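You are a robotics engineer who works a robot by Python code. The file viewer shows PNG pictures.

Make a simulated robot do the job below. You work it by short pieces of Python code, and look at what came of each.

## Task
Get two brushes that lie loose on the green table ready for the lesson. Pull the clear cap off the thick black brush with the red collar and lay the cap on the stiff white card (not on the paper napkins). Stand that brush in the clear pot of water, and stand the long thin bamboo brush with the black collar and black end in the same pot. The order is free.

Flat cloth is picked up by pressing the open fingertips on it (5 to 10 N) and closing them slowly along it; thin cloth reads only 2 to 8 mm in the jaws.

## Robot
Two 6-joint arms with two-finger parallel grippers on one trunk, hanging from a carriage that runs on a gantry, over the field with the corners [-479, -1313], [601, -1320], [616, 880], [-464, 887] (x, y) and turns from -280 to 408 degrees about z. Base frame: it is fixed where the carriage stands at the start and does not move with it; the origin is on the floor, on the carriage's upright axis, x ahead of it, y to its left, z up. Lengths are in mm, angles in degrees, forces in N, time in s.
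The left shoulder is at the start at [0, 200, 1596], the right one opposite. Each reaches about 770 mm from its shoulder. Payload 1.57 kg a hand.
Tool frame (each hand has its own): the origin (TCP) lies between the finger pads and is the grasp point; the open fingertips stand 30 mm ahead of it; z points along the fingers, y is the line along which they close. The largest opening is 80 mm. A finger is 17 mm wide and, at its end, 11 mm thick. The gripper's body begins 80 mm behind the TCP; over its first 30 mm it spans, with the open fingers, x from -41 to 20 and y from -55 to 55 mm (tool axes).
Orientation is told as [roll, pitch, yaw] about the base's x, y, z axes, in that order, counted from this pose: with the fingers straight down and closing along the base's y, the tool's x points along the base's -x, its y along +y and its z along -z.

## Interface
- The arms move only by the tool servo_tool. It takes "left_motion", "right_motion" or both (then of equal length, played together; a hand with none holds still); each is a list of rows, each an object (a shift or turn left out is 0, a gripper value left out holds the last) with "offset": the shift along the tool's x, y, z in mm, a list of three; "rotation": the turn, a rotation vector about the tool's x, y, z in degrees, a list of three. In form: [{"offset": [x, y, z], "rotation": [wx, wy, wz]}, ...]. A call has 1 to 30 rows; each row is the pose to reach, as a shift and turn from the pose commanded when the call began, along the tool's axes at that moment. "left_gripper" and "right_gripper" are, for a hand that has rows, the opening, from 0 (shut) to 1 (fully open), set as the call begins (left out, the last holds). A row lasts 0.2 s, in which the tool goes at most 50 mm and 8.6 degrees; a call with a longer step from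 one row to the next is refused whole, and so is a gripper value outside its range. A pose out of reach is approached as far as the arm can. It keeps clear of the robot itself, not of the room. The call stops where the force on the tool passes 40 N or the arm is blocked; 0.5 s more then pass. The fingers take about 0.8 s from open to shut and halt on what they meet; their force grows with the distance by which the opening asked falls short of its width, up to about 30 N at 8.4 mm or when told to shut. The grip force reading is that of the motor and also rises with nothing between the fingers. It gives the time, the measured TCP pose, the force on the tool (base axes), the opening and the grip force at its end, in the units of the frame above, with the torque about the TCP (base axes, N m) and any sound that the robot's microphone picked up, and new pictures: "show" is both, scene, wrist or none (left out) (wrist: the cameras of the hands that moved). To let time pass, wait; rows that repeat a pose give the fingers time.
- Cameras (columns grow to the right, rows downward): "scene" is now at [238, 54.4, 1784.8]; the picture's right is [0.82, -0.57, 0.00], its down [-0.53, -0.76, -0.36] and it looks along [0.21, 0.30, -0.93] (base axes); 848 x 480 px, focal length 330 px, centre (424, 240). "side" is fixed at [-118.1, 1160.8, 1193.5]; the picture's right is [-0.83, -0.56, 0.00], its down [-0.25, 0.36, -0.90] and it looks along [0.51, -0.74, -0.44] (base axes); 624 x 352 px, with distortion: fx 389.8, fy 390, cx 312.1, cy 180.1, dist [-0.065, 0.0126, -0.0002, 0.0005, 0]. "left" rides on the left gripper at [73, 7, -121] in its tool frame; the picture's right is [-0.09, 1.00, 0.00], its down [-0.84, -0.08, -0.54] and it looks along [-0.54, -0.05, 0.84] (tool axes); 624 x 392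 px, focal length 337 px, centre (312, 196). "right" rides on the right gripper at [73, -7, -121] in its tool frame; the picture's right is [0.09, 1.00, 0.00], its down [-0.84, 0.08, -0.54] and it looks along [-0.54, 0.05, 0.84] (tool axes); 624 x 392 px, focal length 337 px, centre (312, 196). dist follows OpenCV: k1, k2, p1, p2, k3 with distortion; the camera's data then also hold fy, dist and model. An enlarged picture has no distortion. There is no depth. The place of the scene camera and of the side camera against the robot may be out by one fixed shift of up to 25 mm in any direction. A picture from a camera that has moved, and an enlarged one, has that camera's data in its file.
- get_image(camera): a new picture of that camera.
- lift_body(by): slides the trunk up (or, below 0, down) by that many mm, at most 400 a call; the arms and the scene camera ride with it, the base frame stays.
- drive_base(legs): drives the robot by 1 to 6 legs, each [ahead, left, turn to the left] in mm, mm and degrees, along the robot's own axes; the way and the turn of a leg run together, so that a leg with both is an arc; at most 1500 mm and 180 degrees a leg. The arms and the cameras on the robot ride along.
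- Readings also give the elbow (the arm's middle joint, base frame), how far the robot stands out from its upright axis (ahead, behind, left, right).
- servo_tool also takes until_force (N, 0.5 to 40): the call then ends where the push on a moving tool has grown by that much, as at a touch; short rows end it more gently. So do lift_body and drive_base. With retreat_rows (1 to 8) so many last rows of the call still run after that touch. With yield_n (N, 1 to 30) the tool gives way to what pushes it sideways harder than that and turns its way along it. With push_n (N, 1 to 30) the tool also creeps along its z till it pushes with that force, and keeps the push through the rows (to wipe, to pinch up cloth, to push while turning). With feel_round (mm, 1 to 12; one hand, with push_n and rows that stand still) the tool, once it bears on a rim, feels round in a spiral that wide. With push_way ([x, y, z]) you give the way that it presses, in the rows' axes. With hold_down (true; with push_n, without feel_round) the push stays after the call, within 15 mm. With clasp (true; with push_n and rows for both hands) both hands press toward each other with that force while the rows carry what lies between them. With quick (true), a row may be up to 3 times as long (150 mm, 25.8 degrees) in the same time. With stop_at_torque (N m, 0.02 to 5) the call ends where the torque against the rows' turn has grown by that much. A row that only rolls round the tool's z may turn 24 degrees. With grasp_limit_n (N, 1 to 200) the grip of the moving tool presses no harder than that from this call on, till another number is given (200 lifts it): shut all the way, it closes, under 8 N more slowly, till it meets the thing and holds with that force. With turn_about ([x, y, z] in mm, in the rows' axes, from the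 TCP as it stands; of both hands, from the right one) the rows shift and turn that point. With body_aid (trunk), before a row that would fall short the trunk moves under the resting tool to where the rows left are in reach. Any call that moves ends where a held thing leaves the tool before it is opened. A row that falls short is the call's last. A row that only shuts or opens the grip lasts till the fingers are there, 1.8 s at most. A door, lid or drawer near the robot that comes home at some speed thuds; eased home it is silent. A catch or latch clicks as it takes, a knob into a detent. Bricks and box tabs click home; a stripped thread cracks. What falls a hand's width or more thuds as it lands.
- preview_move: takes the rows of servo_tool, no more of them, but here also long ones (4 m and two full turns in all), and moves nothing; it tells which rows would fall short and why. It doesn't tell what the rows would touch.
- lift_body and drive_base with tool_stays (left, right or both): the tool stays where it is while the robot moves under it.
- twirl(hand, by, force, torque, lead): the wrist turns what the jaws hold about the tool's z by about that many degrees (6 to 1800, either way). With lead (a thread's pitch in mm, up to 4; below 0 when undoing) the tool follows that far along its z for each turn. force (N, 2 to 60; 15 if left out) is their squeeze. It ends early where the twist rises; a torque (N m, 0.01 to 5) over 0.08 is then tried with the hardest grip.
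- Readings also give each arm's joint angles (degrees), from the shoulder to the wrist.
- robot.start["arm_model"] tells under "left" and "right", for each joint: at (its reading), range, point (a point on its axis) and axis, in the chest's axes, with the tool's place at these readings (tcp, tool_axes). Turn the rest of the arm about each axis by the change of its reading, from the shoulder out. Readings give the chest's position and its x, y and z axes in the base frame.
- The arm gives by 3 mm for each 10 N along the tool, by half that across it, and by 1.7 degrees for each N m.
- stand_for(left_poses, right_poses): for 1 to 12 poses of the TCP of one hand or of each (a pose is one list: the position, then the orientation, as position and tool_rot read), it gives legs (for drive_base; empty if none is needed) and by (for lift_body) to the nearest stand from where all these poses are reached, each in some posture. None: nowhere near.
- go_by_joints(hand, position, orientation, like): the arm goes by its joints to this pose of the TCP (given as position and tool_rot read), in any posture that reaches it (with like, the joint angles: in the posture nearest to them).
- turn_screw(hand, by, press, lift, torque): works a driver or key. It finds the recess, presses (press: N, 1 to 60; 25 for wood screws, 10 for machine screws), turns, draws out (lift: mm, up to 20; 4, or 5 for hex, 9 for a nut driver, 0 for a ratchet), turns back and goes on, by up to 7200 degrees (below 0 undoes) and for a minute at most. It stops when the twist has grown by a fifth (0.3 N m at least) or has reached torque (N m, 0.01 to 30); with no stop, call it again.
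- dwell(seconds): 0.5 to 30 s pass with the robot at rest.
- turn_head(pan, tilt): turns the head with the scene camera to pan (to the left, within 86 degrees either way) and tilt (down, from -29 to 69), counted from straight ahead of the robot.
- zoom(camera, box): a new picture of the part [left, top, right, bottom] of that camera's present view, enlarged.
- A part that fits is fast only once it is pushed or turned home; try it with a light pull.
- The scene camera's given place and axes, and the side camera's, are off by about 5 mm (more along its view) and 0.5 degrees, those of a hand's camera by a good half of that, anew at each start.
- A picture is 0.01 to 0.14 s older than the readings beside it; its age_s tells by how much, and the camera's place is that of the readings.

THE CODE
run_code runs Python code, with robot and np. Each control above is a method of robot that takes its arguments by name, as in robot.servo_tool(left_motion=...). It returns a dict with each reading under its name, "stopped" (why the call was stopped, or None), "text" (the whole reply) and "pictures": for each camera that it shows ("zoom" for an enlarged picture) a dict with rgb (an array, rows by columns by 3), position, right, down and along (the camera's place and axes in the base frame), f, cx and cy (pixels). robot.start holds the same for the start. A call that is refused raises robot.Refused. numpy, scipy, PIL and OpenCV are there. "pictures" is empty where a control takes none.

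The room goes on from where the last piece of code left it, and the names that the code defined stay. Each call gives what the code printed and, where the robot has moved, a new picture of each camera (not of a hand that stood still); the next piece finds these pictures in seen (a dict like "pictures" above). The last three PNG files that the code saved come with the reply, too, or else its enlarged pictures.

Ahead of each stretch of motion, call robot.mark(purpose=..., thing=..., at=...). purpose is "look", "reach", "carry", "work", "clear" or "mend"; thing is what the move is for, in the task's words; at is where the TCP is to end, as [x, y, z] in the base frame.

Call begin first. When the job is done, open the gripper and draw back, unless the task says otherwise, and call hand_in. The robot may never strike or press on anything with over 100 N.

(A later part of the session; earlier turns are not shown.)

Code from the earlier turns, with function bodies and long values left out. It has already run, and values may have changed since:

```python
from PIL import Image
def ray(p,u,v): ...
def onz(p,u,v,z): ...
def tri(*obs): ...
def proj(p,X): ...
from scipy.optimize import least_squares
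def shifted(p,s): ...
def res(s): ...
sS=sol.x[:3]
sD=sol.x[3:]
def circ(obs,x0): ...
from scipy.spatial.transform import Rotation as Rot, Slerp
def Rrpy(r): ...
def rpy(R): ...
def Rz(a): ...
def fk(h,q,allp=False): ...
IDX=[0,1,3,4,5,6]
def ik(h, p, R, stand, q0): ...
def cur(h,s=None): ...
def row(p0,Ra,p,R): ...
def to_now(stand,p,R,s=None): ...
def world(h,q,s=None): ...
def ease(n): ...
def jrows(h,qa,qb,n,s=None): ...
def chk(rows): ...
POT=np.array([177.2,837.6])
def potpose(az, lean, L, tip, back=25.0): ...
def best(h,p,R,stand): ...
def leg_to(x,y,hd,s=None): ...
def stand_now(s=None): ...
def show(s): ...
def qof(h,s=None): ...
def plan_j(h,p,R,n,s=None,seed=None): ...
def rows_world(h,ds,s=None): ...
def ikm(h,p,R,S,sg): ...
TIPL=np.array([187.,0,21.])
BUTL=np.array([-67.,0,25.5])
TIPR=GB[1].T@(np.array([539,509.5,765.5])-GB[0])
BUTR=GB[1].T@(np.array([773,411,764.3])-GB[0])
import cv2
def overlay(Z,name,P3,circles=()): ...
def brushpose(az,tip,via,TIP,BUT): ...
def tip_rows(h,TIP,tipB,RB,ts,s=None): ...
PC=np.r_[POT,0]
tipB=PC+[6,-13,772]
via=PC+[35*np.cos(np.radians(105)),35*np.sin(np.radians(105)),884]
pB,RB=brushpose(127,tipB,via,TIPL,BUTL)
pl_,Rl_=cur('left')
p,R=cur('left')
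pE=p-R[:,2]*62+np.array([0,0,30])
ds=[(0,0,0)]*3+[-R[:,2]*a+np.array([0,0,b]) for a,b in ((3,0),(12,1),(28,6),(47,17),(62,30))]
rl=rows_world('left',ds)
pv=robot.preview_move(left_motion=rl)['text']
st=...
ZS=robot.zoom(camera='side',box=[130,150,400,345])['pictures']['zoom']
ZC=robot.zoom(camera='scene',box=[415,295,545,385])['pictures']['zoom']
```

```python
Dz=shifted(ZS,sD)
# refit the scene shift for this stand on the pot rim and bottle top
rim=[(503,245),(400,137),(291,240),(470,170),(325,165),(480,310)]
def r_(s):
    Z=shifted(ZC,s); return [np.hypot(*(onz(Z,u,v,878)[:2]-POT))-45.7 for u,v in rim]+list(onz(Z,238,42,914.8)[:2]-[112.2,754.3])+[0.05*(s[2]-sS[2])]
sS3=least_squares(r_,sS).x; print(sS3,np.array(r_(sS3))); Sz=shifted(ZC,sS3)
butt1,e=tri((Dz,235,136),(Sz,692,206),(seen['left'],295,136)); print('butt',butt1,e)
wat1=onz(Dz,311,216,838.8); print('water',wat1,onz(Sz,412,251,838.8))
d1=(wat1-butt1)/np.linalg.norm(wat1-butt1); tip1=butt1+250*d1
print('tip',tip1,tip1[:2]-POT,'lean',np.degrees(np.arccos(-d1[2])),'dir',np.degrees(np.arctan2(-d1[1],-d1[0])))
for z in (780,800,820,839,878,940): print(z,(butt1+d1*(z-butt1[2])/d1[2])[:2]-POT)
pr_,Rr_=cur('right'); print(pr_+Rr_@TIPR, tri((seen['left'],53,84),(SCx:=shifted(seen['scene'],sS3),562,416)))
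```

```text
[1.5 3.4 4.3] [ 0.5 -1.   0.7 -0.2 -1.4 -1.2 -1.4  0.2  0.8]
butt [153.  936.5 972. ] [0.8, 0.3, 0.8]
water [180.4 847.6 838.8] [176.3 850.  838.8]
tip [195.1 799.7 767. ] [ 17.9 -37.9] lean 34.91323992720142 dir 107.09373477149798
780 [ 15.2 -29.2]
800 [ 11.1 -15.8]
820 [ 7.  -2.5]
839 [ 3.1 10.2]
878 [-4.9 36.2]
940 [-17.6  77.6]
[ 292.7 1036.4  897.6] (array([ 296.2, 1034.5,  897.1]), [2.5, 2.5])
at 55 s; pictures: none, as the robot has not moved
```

```python
al=np.array([np.cos(np.radians(107)),np.sin(np.radians(107)),0]); la=np.array([np.cos(np.radians(197)),np.sin(np.radians(197)),0])
def pp(a,l,z): return PC+a*al+l*la+np.array([0,0,z])
def handpts(p,R,g):
    L=[(x,s*(g/2+y),z) for x in (-8.5,8.5) for s in (-1,1) for y in (0,12) for z in range(-80,31,10)]
    L+=[(x,y,z) for x in (-41,20) for y in (-55,-25,0,25,55) for z in (-80,-110)]
    L+=[(73+x,y,-128+z) for x in (-22,25) for y in (-25,25) for z in (-25,22)]
    L+=[(45*np.cos(a),45*np.sin(a),z) for a in np.arange(0,6.28,.8) for z in (-140,-180,-225)]
    return p+np.array(L,float)@R.T
B1=np.array([butt1+d1*s for s in np.arange(0,250,3.)]); B1r=np.where(np.arange(0,250,3.)>172,9,5)
BOT=np.array([(112+25*np.cos(a),754+25*np.sin(a),z) for a in np.arange(0,6.28,.5) for z in (860,890,916)])
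RIM=np.array([(POT[0]+45*np.cos(a),POT[1]+45*np.sin(a),z) for a in np.arange(0,6.28,.05) for z in range(766,880,4)])
from scipy.spatial.distance import cdist
def bam(p,R): return p+np.array([TIPR+(BUTR-TIPR)*t for t in np.linspace(0,1,80)])@R.T
N=18
# left: out to the side
qP=np.array([8,-5,0,92,-62,-35,66.]); pw,Rw=world('left',qP)
rl,_,pl=plan_j('left',pw,Rw,13,seed=qP); rl+=[rl[-1]]*(N-13); pl+=[pl[-1]]*(N-13)
# right: round the near side of the thick brush to above the free half
tipH=pp(-8,18,903); pH,RH=brushpose(146,tipH,tipH+np.array([-16,21,100]),TIPR,BUTR)
p,R=cur('right'); t0=p+R@TIPR; c1=np.array([300,930,912.]); c2=np.array([270,820,918.])
sl=Slerp([0,1],Rot.from_matrix([R,RH])); rr=[];pr=[]
for t in ease(N):
    tp=(1-t)**3*t0+3*t*(1-t)**2*c1+3*t*t*(1-t)*c2+t**3*tipH; Rt=sl(t).as_matrix(); pt=tp-Rt@TIPR
    rr.append(row(p,R,pt,Rt)); pr.append((pt,Rt))
q=qof('right')
for (a,Ra),(b,Rb) in zip(pl,pr):
    HL=handpts(a,Ra,32); HR=handpts(b,Rb,6); BB=bam(b,Rb); q,e=ik('right',b,Rb,stand_now(),q)
    print(a.round(),(b+Rb@TIPR).round(),'L-bottle %.0f L-brush %.0f L-R %.0f bam-brush %.0f bam-rim %.0f'%(cdist(HL,BOT).min(),cdist(HL,B1).min(),cdist(HL,np.r_[HR,BB]).min(),cdist(BB,B1).min(),cdist(BB,RIM).min()),q[IDX].round(),e)
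print(chk(rl),chk(rr),robot.preview_move(left_motion=rl,right_motion=rr)['text'])
tipF=pp(-28,15,770); pF,RF=brushpose(146,tipF,pp(26,25,883),TIPR,BUTR)
sl=Slerp([0,1],Rot.from_matrix([RH,RF]))
for t in np.linspace(0,1,8):
    Rt=sl(t).as_matrix(); pt=tipH+(tipF-tipH)*t-Rt@TIPR; BB=bam(pt,Rt); q,e=ik('right',pt,Rt,stand_now(),q); HR=handpts(pt,Rt,20)
    print(pt.round(),'bam-brush %.0f bam-wall %.0f hand-brush %.0f hand-rim %.0f hand-bottle %.0f'%((cdist(BB,B1)-B1r).min()-5,cdist(BB,RIM).min()-4,cdist(HR,B1).min()-5,cdist(HR,RIM).min(),cdist(HR,BOT).min()),q[IDX].round(),e)
```

```text
[191. 829. 998.] [ 293. 1026.  899.] L-bottle 91 L-brush 73 L-R 105 bam-brush 166 bam-rim 178 [-13.  -5.  94. -54. -28.  58.] 0.0
[ 169.  824. 1002.] [ 294. 1013.  901.] L-bottle 85 L-brush 70 L-R 107 bam-brush 159 bam-rim 167 [-15.  -6.  96. -55. -29.  58.] 0.0
[ 144.  816. 1007.] [294. 998. 902.] L-bottle 83 L-brush 79 L-R 111 bam-brush 150 bam-rim 155 [-17.  -8.  98. -56. -30.  60.] 0.0
[ 116.  805. 1012.] [293. 981. 904.] L-bottle 87 L-brush 100 L-R 119 bam-brush 141 bam-rim 142 [-20. -10. 100. -57. -32.  62.] 0.0
[  86.  791. 1018.] [291. 963. 906.] L-bottle 85 L-brush 130 L-R 134 bam-brush 133 bam-rim 128 [-23. -12. 102. -59. -33.  64.] 0.0
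[  56.  773. 1025.] [288. 944. 908.] L-bottle 74 L-brush 165 L-R 144 bam-brush 125 bam-rim 113 [-27. -13. 103. -61. -36.  67.] 0.0
[  27.  752. 1032.] [284. 925. 909.] L-bottle 69 L-brush 183 L-R 145 bam-brush 119 bam-rim 98 [-32. -14. 104. -63. -38.  69.] 0.0
[  -0.  729. 1038.] [278. 906. 911.] L-bottle 74 L-brush 206 L-R 146 bam-brush 112 bam-rim 84 [-36. -14. 105. -65. -41.  72.] 0.0
[ -24.  704. 1045.] [271. 889. 911.] L-bottle 85 L-brush 229 L-R 152 bam-brush 103 bam-rim 70 [-40. -14. 105. -66. -43.  74.] 0.0
[ -45.  679. 1051.] [261. 873. 912.] L-bottle 100 L-brush 250 L-R 158 bam-brush 95 bam-rim 57 [-43. -14. 104. -67. -45.  76.] 0.0
[ -61.  656. 1057.] [251. 859. 912.] L-bottle 117 L-brush 270 L-R 163 bam-brush 86 bam-rim 46 [-46. -12. 103. -68. -46.  77.] 0.0
[ -74.  635. 1062.] [239. 848. 911.] L-bottle 132 L-brush 285 L-R 165 bam-brush 79 bam-rim 37 [-48. -11. 101. -69. -46.  78.] 0.0
[ -83.  619. 1066.] [225. 839. 910.] L-bottle 145 L-brush 296 L-R 165 bam-brush 71 bam-rim 32 [-49.  -9.  99. -69. -46.  79.] 0.0
[ -83.  619. 1066.] [212. 832. 909.] L-bottle 145 L-brush 296 L-R 154 bam-brush 65 bam-rim 33 [-50.  -7.  97. -70. -45.  79.] 0.0
[ -83.  619. 1066.] [198. 828. 908.] L-bottle 145 L-brush 296 L-R 145 bam-brush 60 bam-rim 37 [-50.  -5.  94. -70. -43.  80.] 0.0
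[ -83.  619. 1066.] [185. 825. 906.] L-bottle 145 L-brush 296 L-R 137 bam-brush 57 bam-rim 42 [-49.  -3.  92. -70. -42.  80.] 0.0
[ -83.  619. 1066.] [172. 825. 904.] L-bottle 145 L-brush 296 L-R 132 bam-brush 56 bam-rim 41 [-49.  -1.  89. -71. -40.  81.] 0.0
[ -83.  619. 1066.] [162. 825. 903.] L-bottle 145 L-brush 296 L-R 127 bam-brush 56 bam-rim 36 [-48.   0.  87. -71. -38.  82.] 0.0
(np.float64(36.5), np.float64(4.9)) (np.float64(19.4), np.float64(1.5)) every row is in reach
[ 156.  847. 1085.] bam-brush 46 bam-wall 32 hand-brush 107 hand-rim 148 hand-bottle 145 [-48.   0.  87. -71. -38.  82.] 0.0
[ 155.  850. 1065.] bam-brush 38 bam-wall 21 hand-brush 88 hand-rim 132 hand-bottle 134 [-48.   1.  82. -74. -37.  87.] 0.0
[ 155.  852. 1045.] bam-brush 31 bam-wall 19 hand-brush 71 hand-rim 117 hand-bottle 125 [-47.   2.  77. -77. -36.  92.] 0.0
[ 155.  854. 1025.] bam-brush 20 bam-wall 17 hand-brush 56 hand-rim 103 hand-bottle 116 [-46.   4.  71. -80. -34.  98.] 0.0
[ 155.  856. 1005.] bam-brush 14 bam-wall 16 hand-brush 44 hand-rim 89 hand-bottle 104 [-46.   6.  65. -85. -33. 106.] 0.0
[155. 859. 985.] bam-brush 9 bam-wall 14 hand-brush 32 hand-rim 77 hand-bottle 92 [-45.   8.  58. -91. -32. 114.] 0.0
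[155. 861. 964.] bam-brush 7 bam-wall 12 hand-brush 21 hand-rim 66 hand-bottle 81 [-44.  11.  48. -99. -31. 125.] 0.0
[155. 863. 944.] bam-brush 9 bam-wall 6 hand-brush 13 hand-rim 46 hand-bottle 73 [ -43.   16.   36. -110.  -32.  139.] 0.0
at 55 s; pictures: scene, side
```

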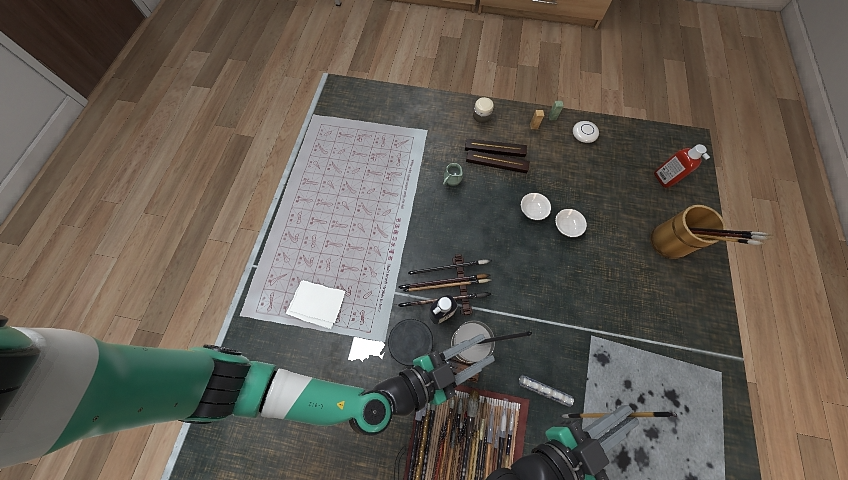

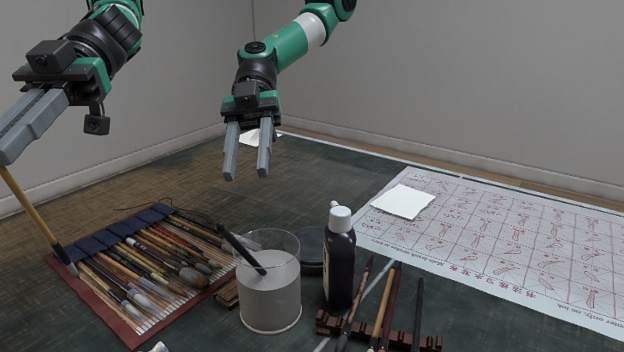

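```python
robot.mark(purpose='carry',thing='long thin bamboo brush, into the pot of water',at=[float(x) for x in pF])
st=robot.servo_tool(left_motion=rl,right_motion=rr); show(st)
pr_,Rr_=cur('right'); tp=pr_+Rr_@TIPR; print('tip',tp)
ZS=robot.zoom(camera='side',box=[150,150,400,345])['pictures']['zoom']
ZC=robot.zoom(camera='scene',box=[415,295,545,385])['pictures']['zoom']
overlay(shifted(ZS,sD),'ov1.png',[tp,butt1],[((*POT,878),45.7)])
overlay(shifted(ZC,sS3),'ov2.png',[tp,butt1,pr_+Rr_@BUTR],[((*POT,878),45.7)])
print(proj(shifted(ZS,sD),tp),proj(shifted(ZC,sS3),tp))
```

```text
stopped None t 59.5
left [-81.5, 618.7, 1064.5] [5.7, -71.9, 169.0] F [-0.6, 0.0, 0.1] M [0.03, -0.02, 0.05] gap 32.1 0.0 q [8.0, -5.0, 0.0, 91.6, -62.5, -34.5, 66.7]
right [154.2, 845.5, 1086.0] [18.1, -75.5, 127.4] F [-0.2, 0.2, -0.9] M [-0.02, 0.03, -0.01] gap 6.0 18.0 q [-48.4, 0.3, 0.0, 87.4, -70.7, -39.0, 80.8]
[462.9, 598.2, 135.1] [463.1, 598.8, 1486.1] [[-0.7098, 0.7044, 0.0], [-0.7044, -0.7098, 0.0], [0.0, 0.0, 1.0]]
tip [161.2 823.3 904.1]
[328.2 140.3] [377.4 191.8]
at 59 s; pictures: scene, right, left, side, ov1.png, ov2.png
```

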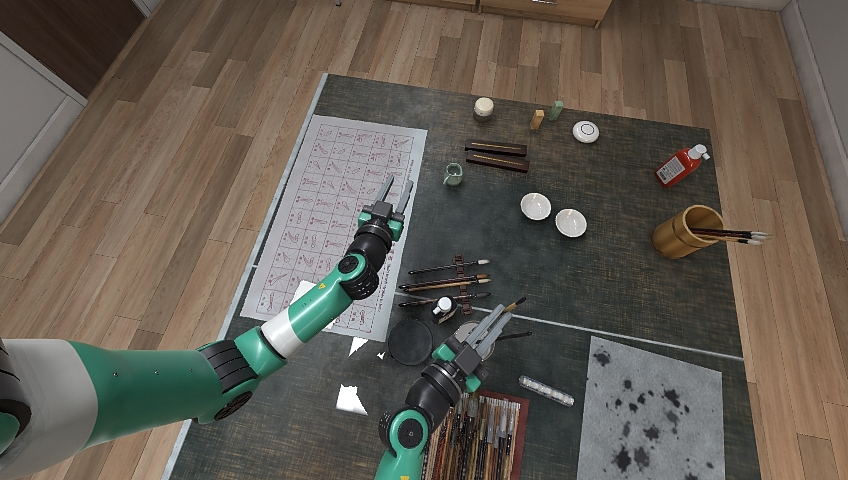

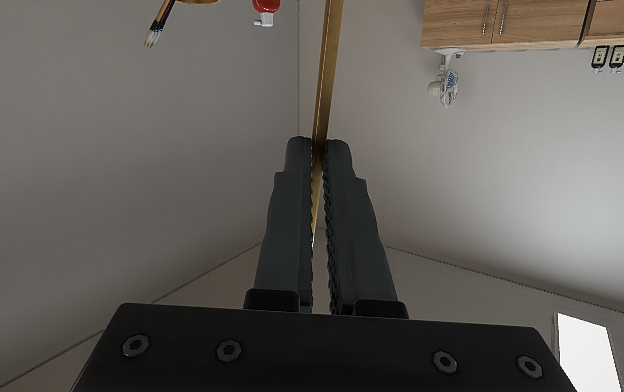

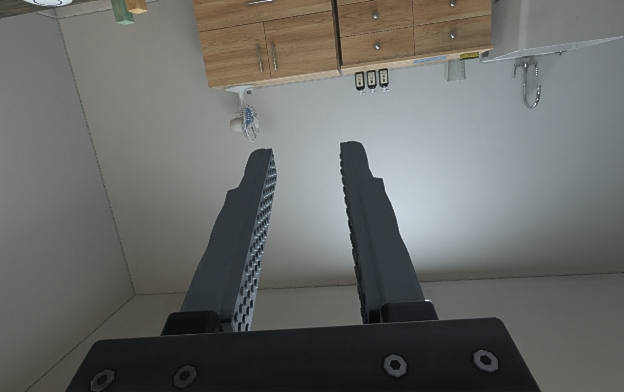

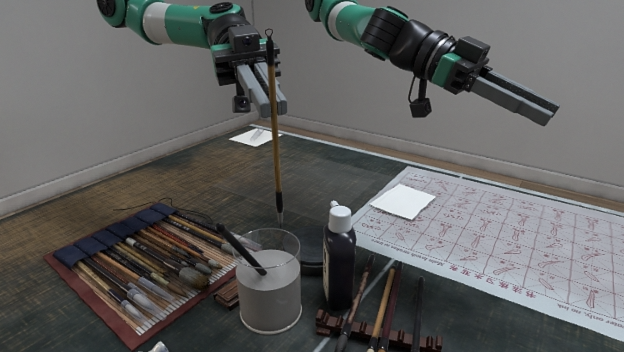

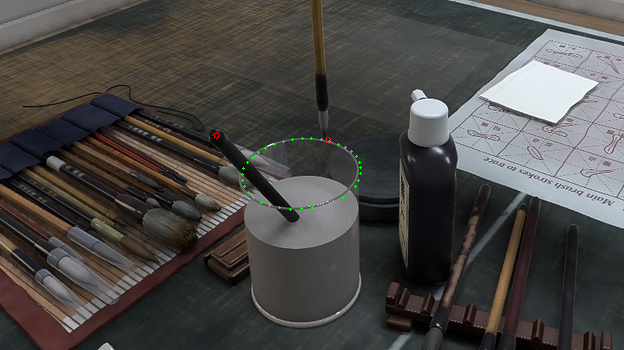

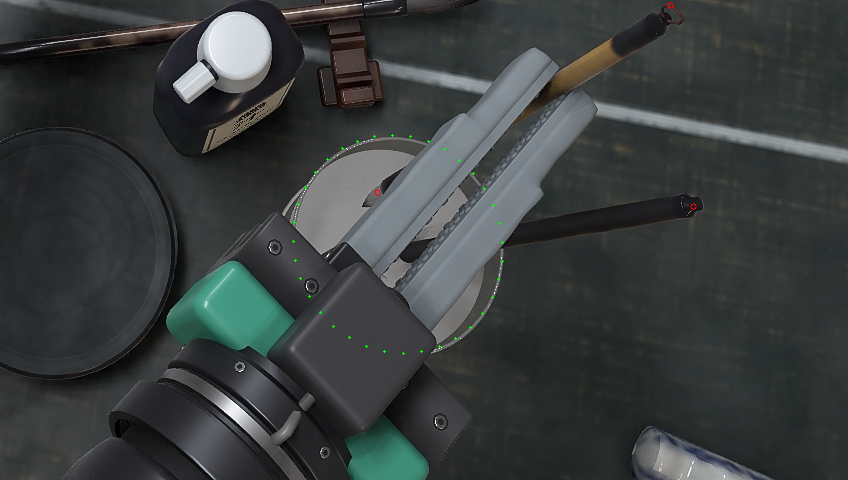

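```python
Z2s=robot.zoom(camera='side',box=[220,15,340,245])['pictures']['zoom']
Dz=shifted(ZS,sD); Sz=shifted(ZC,sS3)
tm,e=tri((Dz,325.5,138),(Sz,362,205)); print('tip measured',tm,e,'tool',Rr_.T@(tm-pr_))
bm,e=tri((shifted(seen['side'],sD),269.5,38),(Sz,665,17)); print('butt',bm,e,'tool',Rr_.T@(bm-pr_))
print(proj(shifted(Z2s,sD),pr_+Rr_@BUTR),proj(shifted(Z2s,sD),tp))
```

```text
tip measured [167.7 818.  901. ] [0.3, 0.3] tool [186.6   0.3  18.3]
butt [ 127.1  872.6 1153.3] [0.8, 0.8] tool [-74.7  -1.4  20.6]
[303.   43.6] [317.2 326.3]
at 59 s; pictures: 099_zoom.png
```

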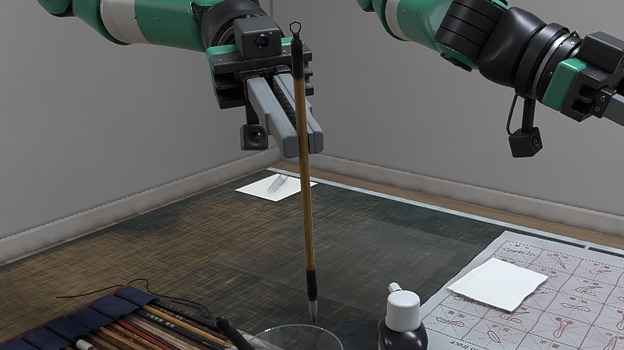

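```python
TIPR=np.array([184,0,19.]); BUTR=np.array([-73,-1,20.6])
tipF=pp(-27,15,770); pF,RF=brushpose(146,tipF,pp(26,25,883),TIPR,BUTR)
ts=np.array([.04,.11,.2,.3,.4,.5,.6,.7,.79,.87,.93,.975,1])
rr,path=tip_rows('right',TIPR,tipF,RF,ts)
p,R=cur('right'); q=qof('right')
for pt,Rt in path[1::2]+[path[-1],(pF+[0,0,-11],RF)]:
    BB=bam(pt,Rt); q,e=ik('right',pt,Rt,stand_now(),q); HR=handpts(pt,Rt,20)
    print(pt.round(),'bam-brush %.0f bam-wall %.0f hand-brush %.0f hand-rim %.0f'%((cdist(BB,B1)-B1r).min()-5,cdist(BB,RIM).min()-4,cdist(HR,B1).min()-5,cdist(HR,RIM).min()),q[IDX].round(),e)
first=rr[:8]
allrows=rr+[row(p,R,pF+[0,0,-k],RF) for k in np.arange(1,11)*1.1]
pv=robot.preview_move(right_motion=allrows)['text']; print(chk(allrows),pv)
if pv.startswith('every'):
    st=robot.servo_tool(right_motion=allrows,until_force=1.8); show(st)
    pr_,Rr_=cur('right'); print('tip',pr_+Rr_@TIPR)
    ZS=robot.zoom(camera='side',box=[150,150,400,345])['pictures']['zoom']
    ZC=robot.zoom(camera='scene',box=[415,295,545,385])['pictures']['zoom']
```

```text
[ 154.  848. 1071.] bam-brush 43 bam-wall 21 hand-brush 94 hand-rim 136 [-48.   1.  83. -73. -37.  85.] 0.0
[ 152.  852. 1044.] bam-brush 31 bam-wall 17 hand-brush 71 hand-rim 115 [-47.   3.  76. -77. -35.  93.] 0.0
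[ 151.  856. 1016.] bam-brush 17 bam-wall 15 hand-brush 50 hand-rim 94 [-46.   5.  67. -83. -33. 102.] 0.0
[150. 860. 987.] bam-brush 9 bam-wall 13 hand-brush 33 hand-rim 74 [-45.   9.  57. -92. -32. 114.] 0.0
[149. 864. 963.] bam-brush 7 bam-wall 12 hand-brush 22 hand-rim 61 [ -44.   13.   45. -102.  -31.  128.] 0.0
[149. 866. 948.] bam-brush 9 bam-wall 8 hand-brush 15 hand-rim 52 [ -43.   17.   34. -112.  -32.  140.] 0.0
[149. 867. 944.] bam-brush 9 bam-wall 6 hand-brush 14 hand-rim 49 [ -43.   18.   30. -115.  -33.  144.] 0.0
[149. 867. 933.] bam-brush 12 bam-wall 2 hand-brush 10 hand-rim 39 [ -43.   25.   14. -127.  -37.  158.] 3.3
(np.float64(14.5), np.float64(1.1)) right hand would fall short: row 23 (row 23: the arm is stretched; short by 4.0 mm and 0.0 degrees; the last pose is in reach with the trunk moved by -50.0 mm; with body_aid the robot looks for a place from which the rows are in reach)
at 59 s; pictures: scene, side
```

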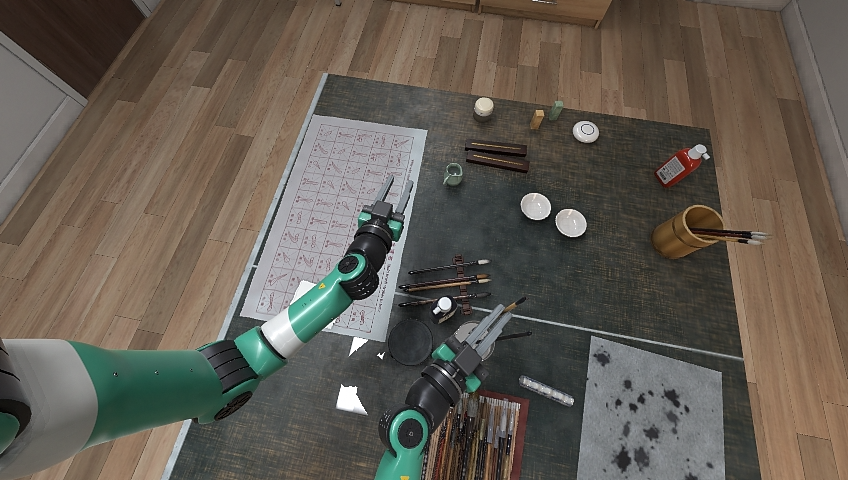

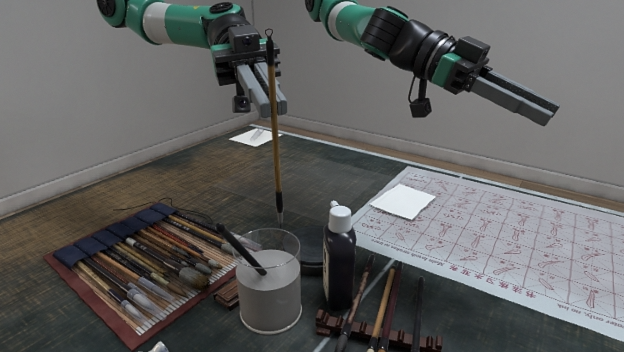

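```python
p,R=cur('right'); BB=bam(p+[0,0,-50],R); print('after trunk: bam-brush %.0f bam-wall %.0f'%((cdist(BB,B1)-B1r).min()-5,cdist(BB,RIM).min()-4))
assert (cdist(BB,B1)-B1r).min()-5>10 and cdist(BB,RIM).min()-4>10
st=robot.lift_body(by=-50); show(st)
ts=np.array([.06,.16,.28,.4,.52,.64,.75,.85,.92,.97,1])
rr,path=tip_rows('right',TIPR,tipF,RF,ts); p,R=cur('right')
print([round((cdist(bam(a,b),B1)-B1r).min()-5) for a,b in path],[round(cdist(bam(a,b),RIM).min()-4) for a,b in path])
allrows=rr+[row(p,R,pF+[0,0,-k],RF) for k in np.arange(1,11)*1.1]
pv=robot.preview_move(right_motion=allrows)['text']; print(chk(allrows),pv)
if pv.startswith('every'):
    st=robot.servo_tool(right_motion=allrows,until_force=1.8); show(st)
    pr_,Rr_=cur('right'); print('tip',pr_+Rr_@TIPR)
    ZS=robot.zoom(camera='side',box=[150,150,400,345])['pictures']['zoom']
    ZC=robot.zoom(camera='scene',box=[415,285,550,380])['pictures']['zoom']
```

```text
after trunk: bam-brush 22 bam-wall 20
stopped None t 60.7
left [-81.7, 618.4, 1013.7] [5.6, -71.9, 169.1] F [0.5, -0.2, -0.5] M [-0.03, -0.01, -0.02] gap 32.1 0.0 q [8.0, -5.0, 0.0, 91.3, -62.9, -34.3, 67.2]
right [155.8, 846.8, 1036.5] [18.1, -75.3, 127.2] F [0.7, 0.3, -0.3] M [-0.02, 0.02, 0.0] gap 6.0 18.5 q [-48.3, 0.3, 0.0, 87.1, -70.9, -38.9, 81.2]
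[462.9, 598.2, 135.1] [463.1, 599.2, 1437.8] [[-0.7098, 0.7044, 0.0], [-0.7044, -0.7098, 0.0], [0.0, 0.0, 1.0]]
[18, 15, 12, 10, 8, 7, 7, 7, 8, 9, 9] [21, 20, 18, 17, 16, 14, 13, 12, 9, 7, 6]
(np.float64(11.5), np.float64(1.3)) every row is in reach
stopped stopped in row 14 (right hand): the force on the tool changed by as much as was asked; the commanded pose now lies on the row's line, as far along as the tool got t 65.7
left [-81.8, 618.4, 1013.3] [5.7, -71.9, 169.0] F [0.0, 0.1, -0.3] M [-0.01, -0.05, 0.01] gap 32.1 0.1 q [8.0, -5.0, 0.0, 91.2, -62.9, -34.3, 67.3]
right [149.1, 866.2, 942.7] [26.3, -65.0, 117.8] F [-0.1, 0.1, -0.1] M [0.02, 0.02, 0.01] gap 6.0 18.7 q [-42.6, 7.8, 0.0, 61.5, -81.2, -29.3, 104.6]
[462.9, 598.1, 135.1] [463.1, 599.2, 1437.8] [[-0.7098, 0.7044, 0.0], [-0.7044, -0.7098, 0.0], [0.0, 0.0, 1.0]]
tip [170.7 807.1 768.7]
at 66 s; pictures: scene, right, left, side, 105_zoom.png, 106_zoom.png
```

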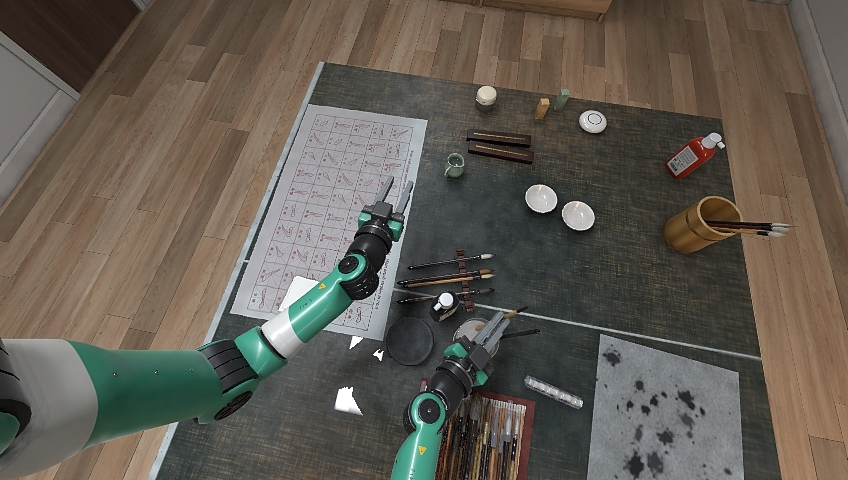

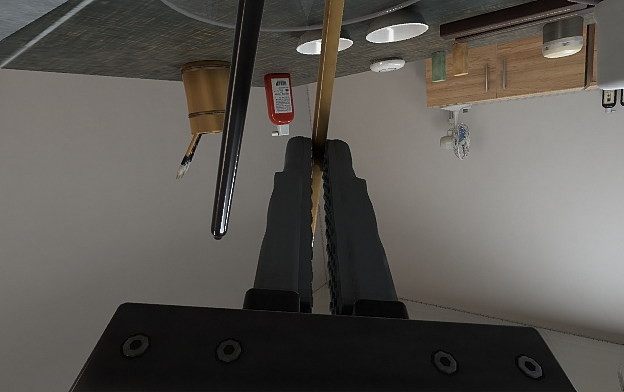

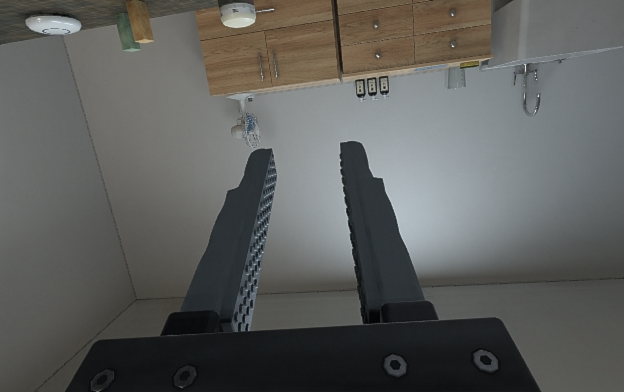

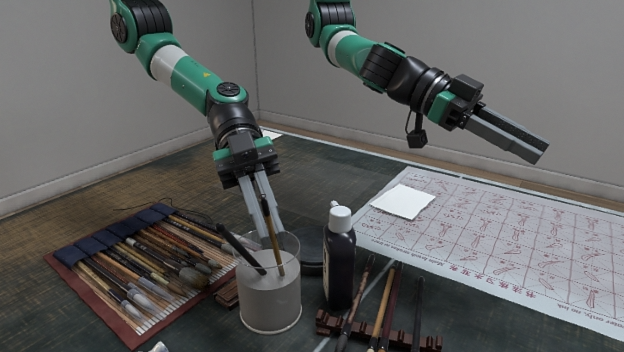

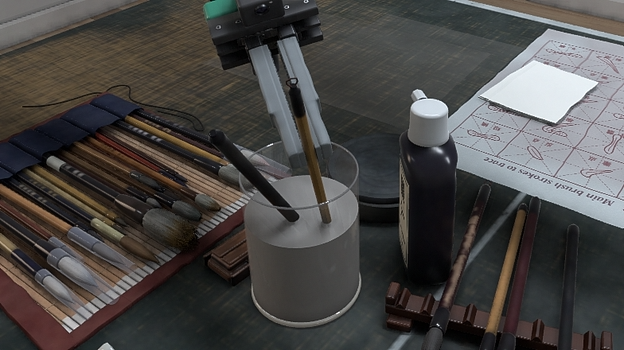

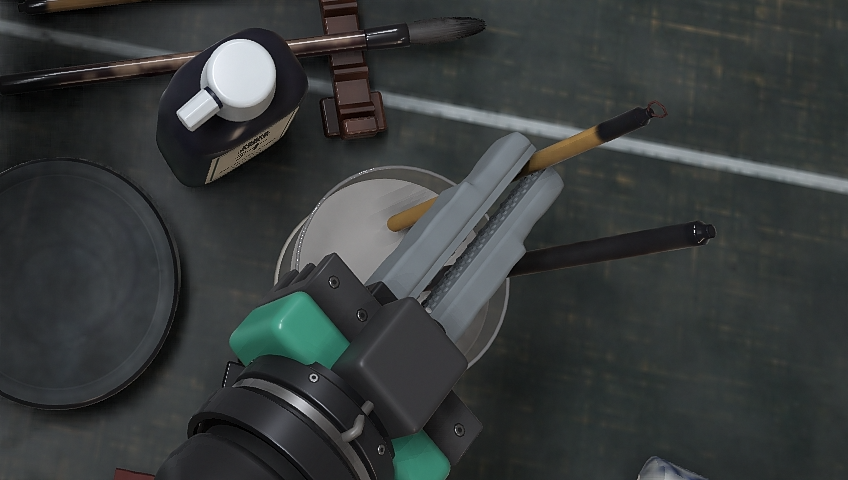

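```python
p,R=cur('right')
prof=((3,0),(12,1),(28,5),(48,14),(68,28),(84,44),(94,56),(98,62))
ds=[(0,0,0)]*3+[-R[:,2]*a+np.array([0,0,b]) for a,b in prof]
pE=p+ds[-1]; print(pE,ik('right',pE,R,stand_now(),qof('right')))
rr=rows_world('right',ds); pv=robot.preview_move(right_motion=rr)['text']; print(pv)
print([round(cdist(handpts(p+np.array(d),R,22),B1).min()-5) for d in ds])
if pv.startswith('every'):
    robot.mark(purpose='clear',thing='bamboo brush standing in the pot',at=[float(x) for x in pE])
    st=robot.servo_tool(right_motion=rr,right_gripper=0.27); show(st); print([l for l in st['text'].split('\n') if 'heard' in l])
    ZS=robot.zoom(camera='side',box=[150,150,400,345])['pictures']['zoom']
    ZC=robot.zoom(camera='scene',box=[415,285,550,380])['pictures']['zoom']
    ZK=robot.zoom(camera='side',box=[205,105,309,165])['pictures']['zoom']
```

```text
[ 224.6  816.  1041.8] (array([-55.8, -11.5,   0. , 107.8, -55.3, -52.1,  73.7]), 0.0)
every row is in reach
[13, 13, 13, 13, 13, 20, 41, 66, 90, 106, 113]
stopped None t 68.6
left [-81.7, 618.4, 1013.3] [5.6, -71.9, 169.0] F [0.7, -0.4, 0.4] M [0.01, 0.0, -0.04] gap 32.1 0.0 q [8.0, -5.0, 0.0, 91.2, -62.9, -34.3, 67.3]
right [224.4, 815.4, 1040.9] [26.1, -64.9, 118.1] F [-0.1, 0.0, -0.1] M [-0.02, 0.01, 0.01] gap 22.0 0.0 q [-55.7, -11.3, 0.0, 107.8, -55.2, -52.3, 73.4]
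[462.9, 598.2, 135.1] [463.1, 599.2, 1437.9] [[-0.7098, 0.7044, 0.0], [-0.7044, -0.7098, 0.0], [0.0, 0.0, 1.0]]
[]
at 69 s; pictures: scene, right, side, 110_zoom.png, 111_zoom.png, 112_zoom.png
```

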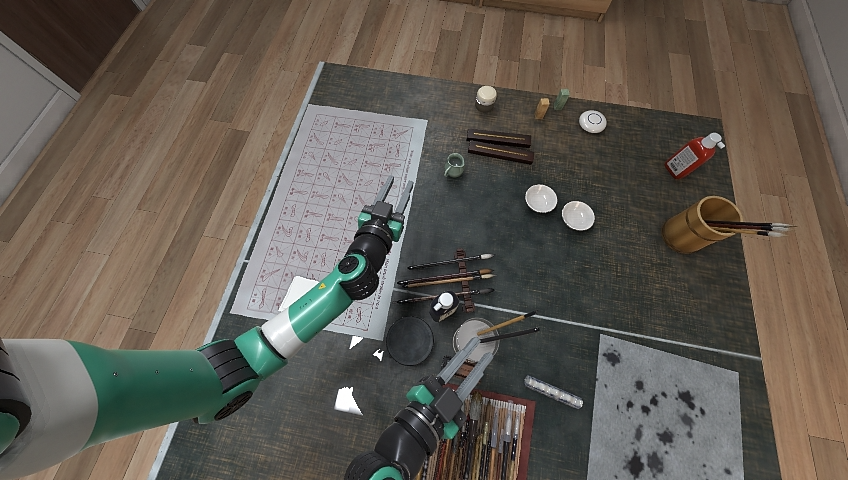

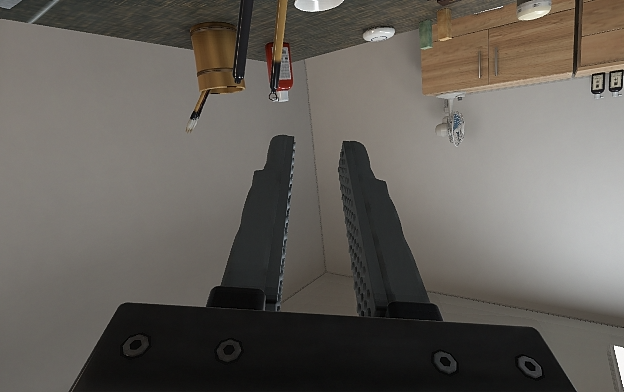

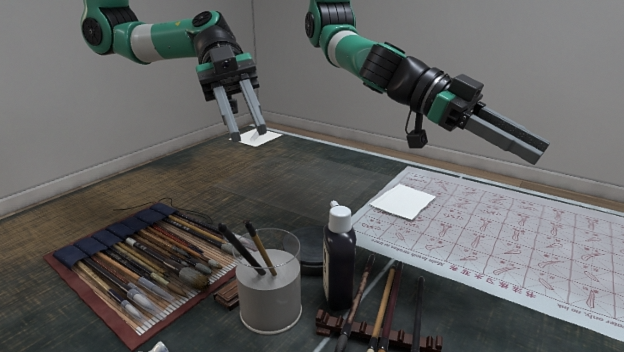

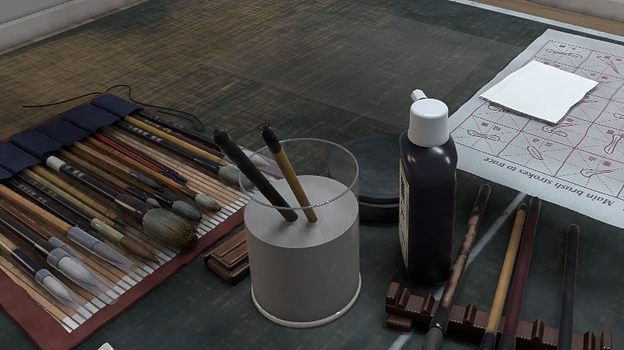

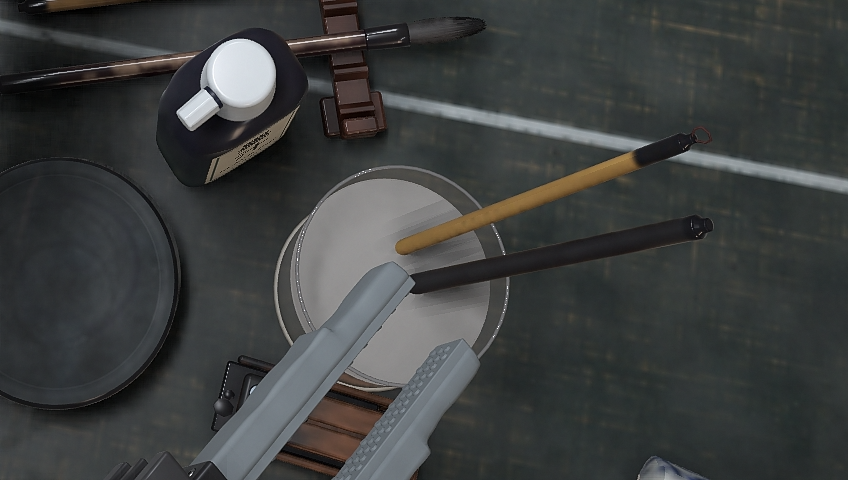

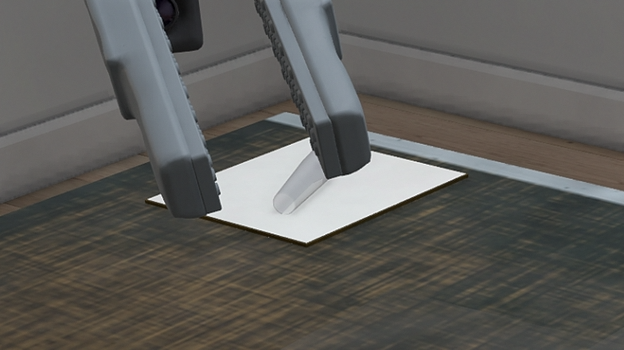

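```python
a=ZS['rgb'].astype(int)
st=robot.dwell(seconds=2); show(st)
Zb=robot.zoom(camera='side',box=[150,150,400,345])['pictures']['zoom']
g=lambda x:cv2.GaussianBlur(x.astype(np.float32).mean(2),(5,5),0)
print('changed px',(np.abs(g(a)-g(Zb['rgb']))>15).sum())
Dz=shifted(Zb,sD); Sz=shifted(ZC,sS3)
for n,d,s,w in (('thick',(221,136),(703,227),(292,217)),('bamboo',(267,131),(688,142),(311,217))):
    b,e=tri((Dz,*d),(Sz,*s)); wv=onz(Dz,*w,838.8); dd=(wv-b)/np.linalg.norm(wv-b)
    print(n,'butt',b,e,'lean %.0f'%np.degrees(np.arccos(-dd[2])),'tip',b+dd*(250 if n=='thick' else 256)-np.r_[POT,0])
now=robot.get_image(camera='side')['pictures']['side']['rgb']
Image.fromarray(np.vstack([robot.start['pictures']['side']['rgb'],now])).resize((936,1056),Image.LANCZOS).save('cmp.png')
```

```text
stopped None t 70.6
left [-81.7, 618.4, 1013.3] [5.7, -71.9, 169.0] F [0.5, -0.4, 0.7] M [0.03, 0.02, -0.02] gap 32.1 0.1 q [8.0, -5.0, 0.0, 91.2, -62.9, -34.3, 67.3]
right [224.1, 815.5, 1041.0] [26.4, -65.1, 117.8] F [-0.4, 0.0, -0.2] M [0.0, 0.03, 0.01] gap 22.0 0.0 q [-55.7, -11.2, 0.0, 107.7, -55.4, -52.2, 73.6]
[462.9, 598.2, 135.1] [463.1, 599.2, 1437.9] [[-0.7098, 0.7044, 0.0], [-0.7044, -0.7098, 0.0], [0.0, 0.0, 1.0]]
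changed px 0
thick butt [150.6 935.5 971.7] [0.5, 0.5] lean 35 tip [ 19.5 -36.8 766.2]
bamboo butt [121.5 925.8 980.5] [0.1, 0.1] lean 35 tip [ 13.5 -39.5 769.7]
at 71 s; pictures: scene, side, cmp.png
```

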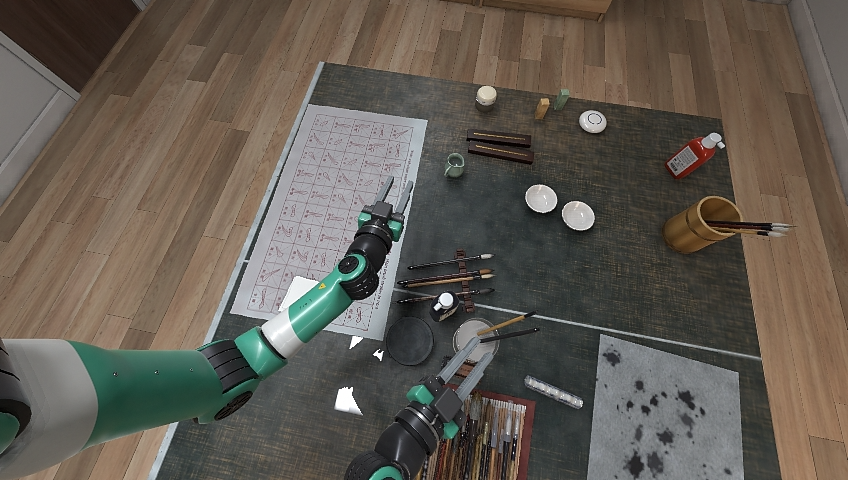

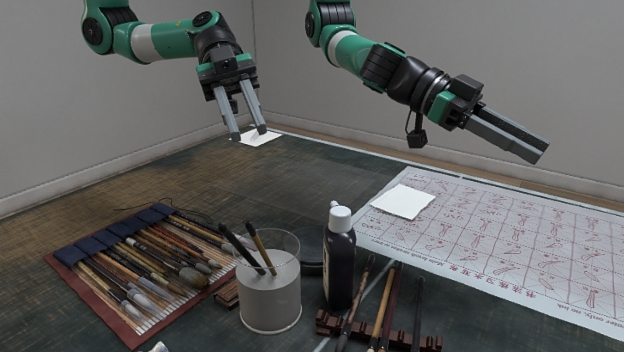

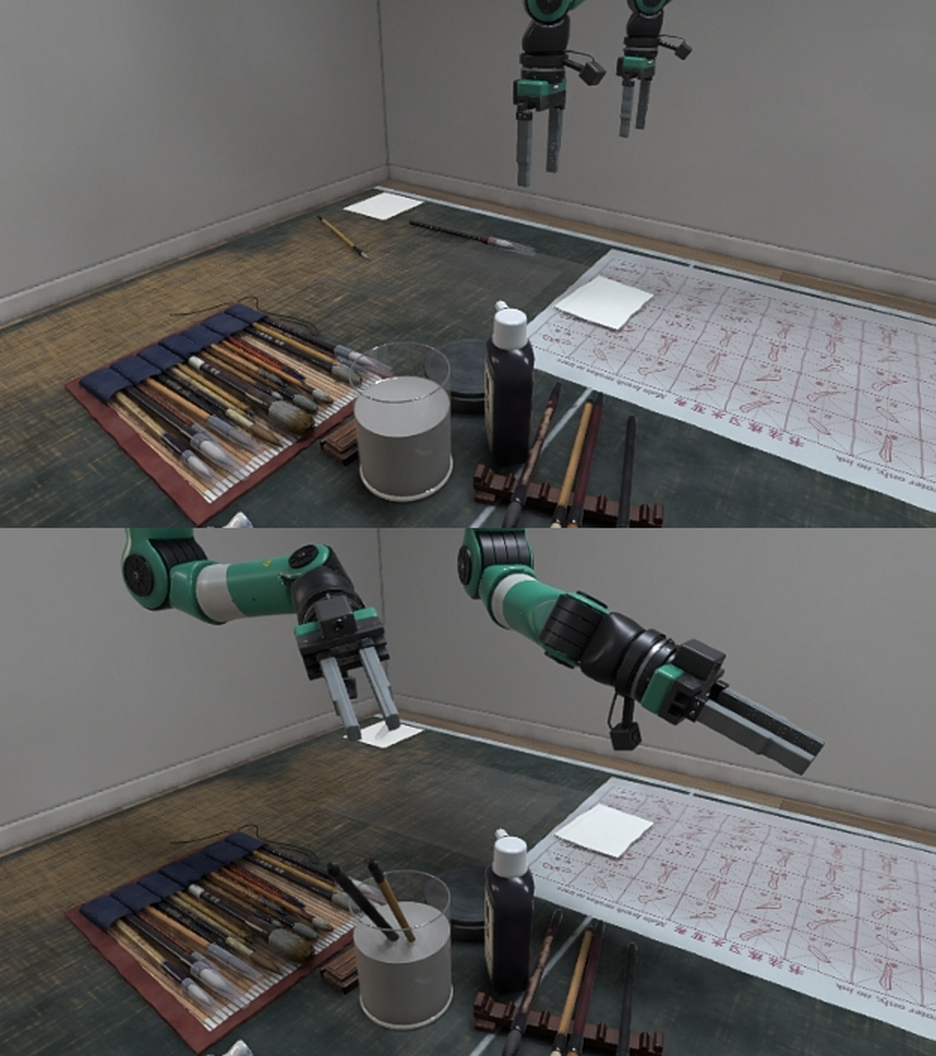

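Request:
hand_in()

```text
Handed in.
```

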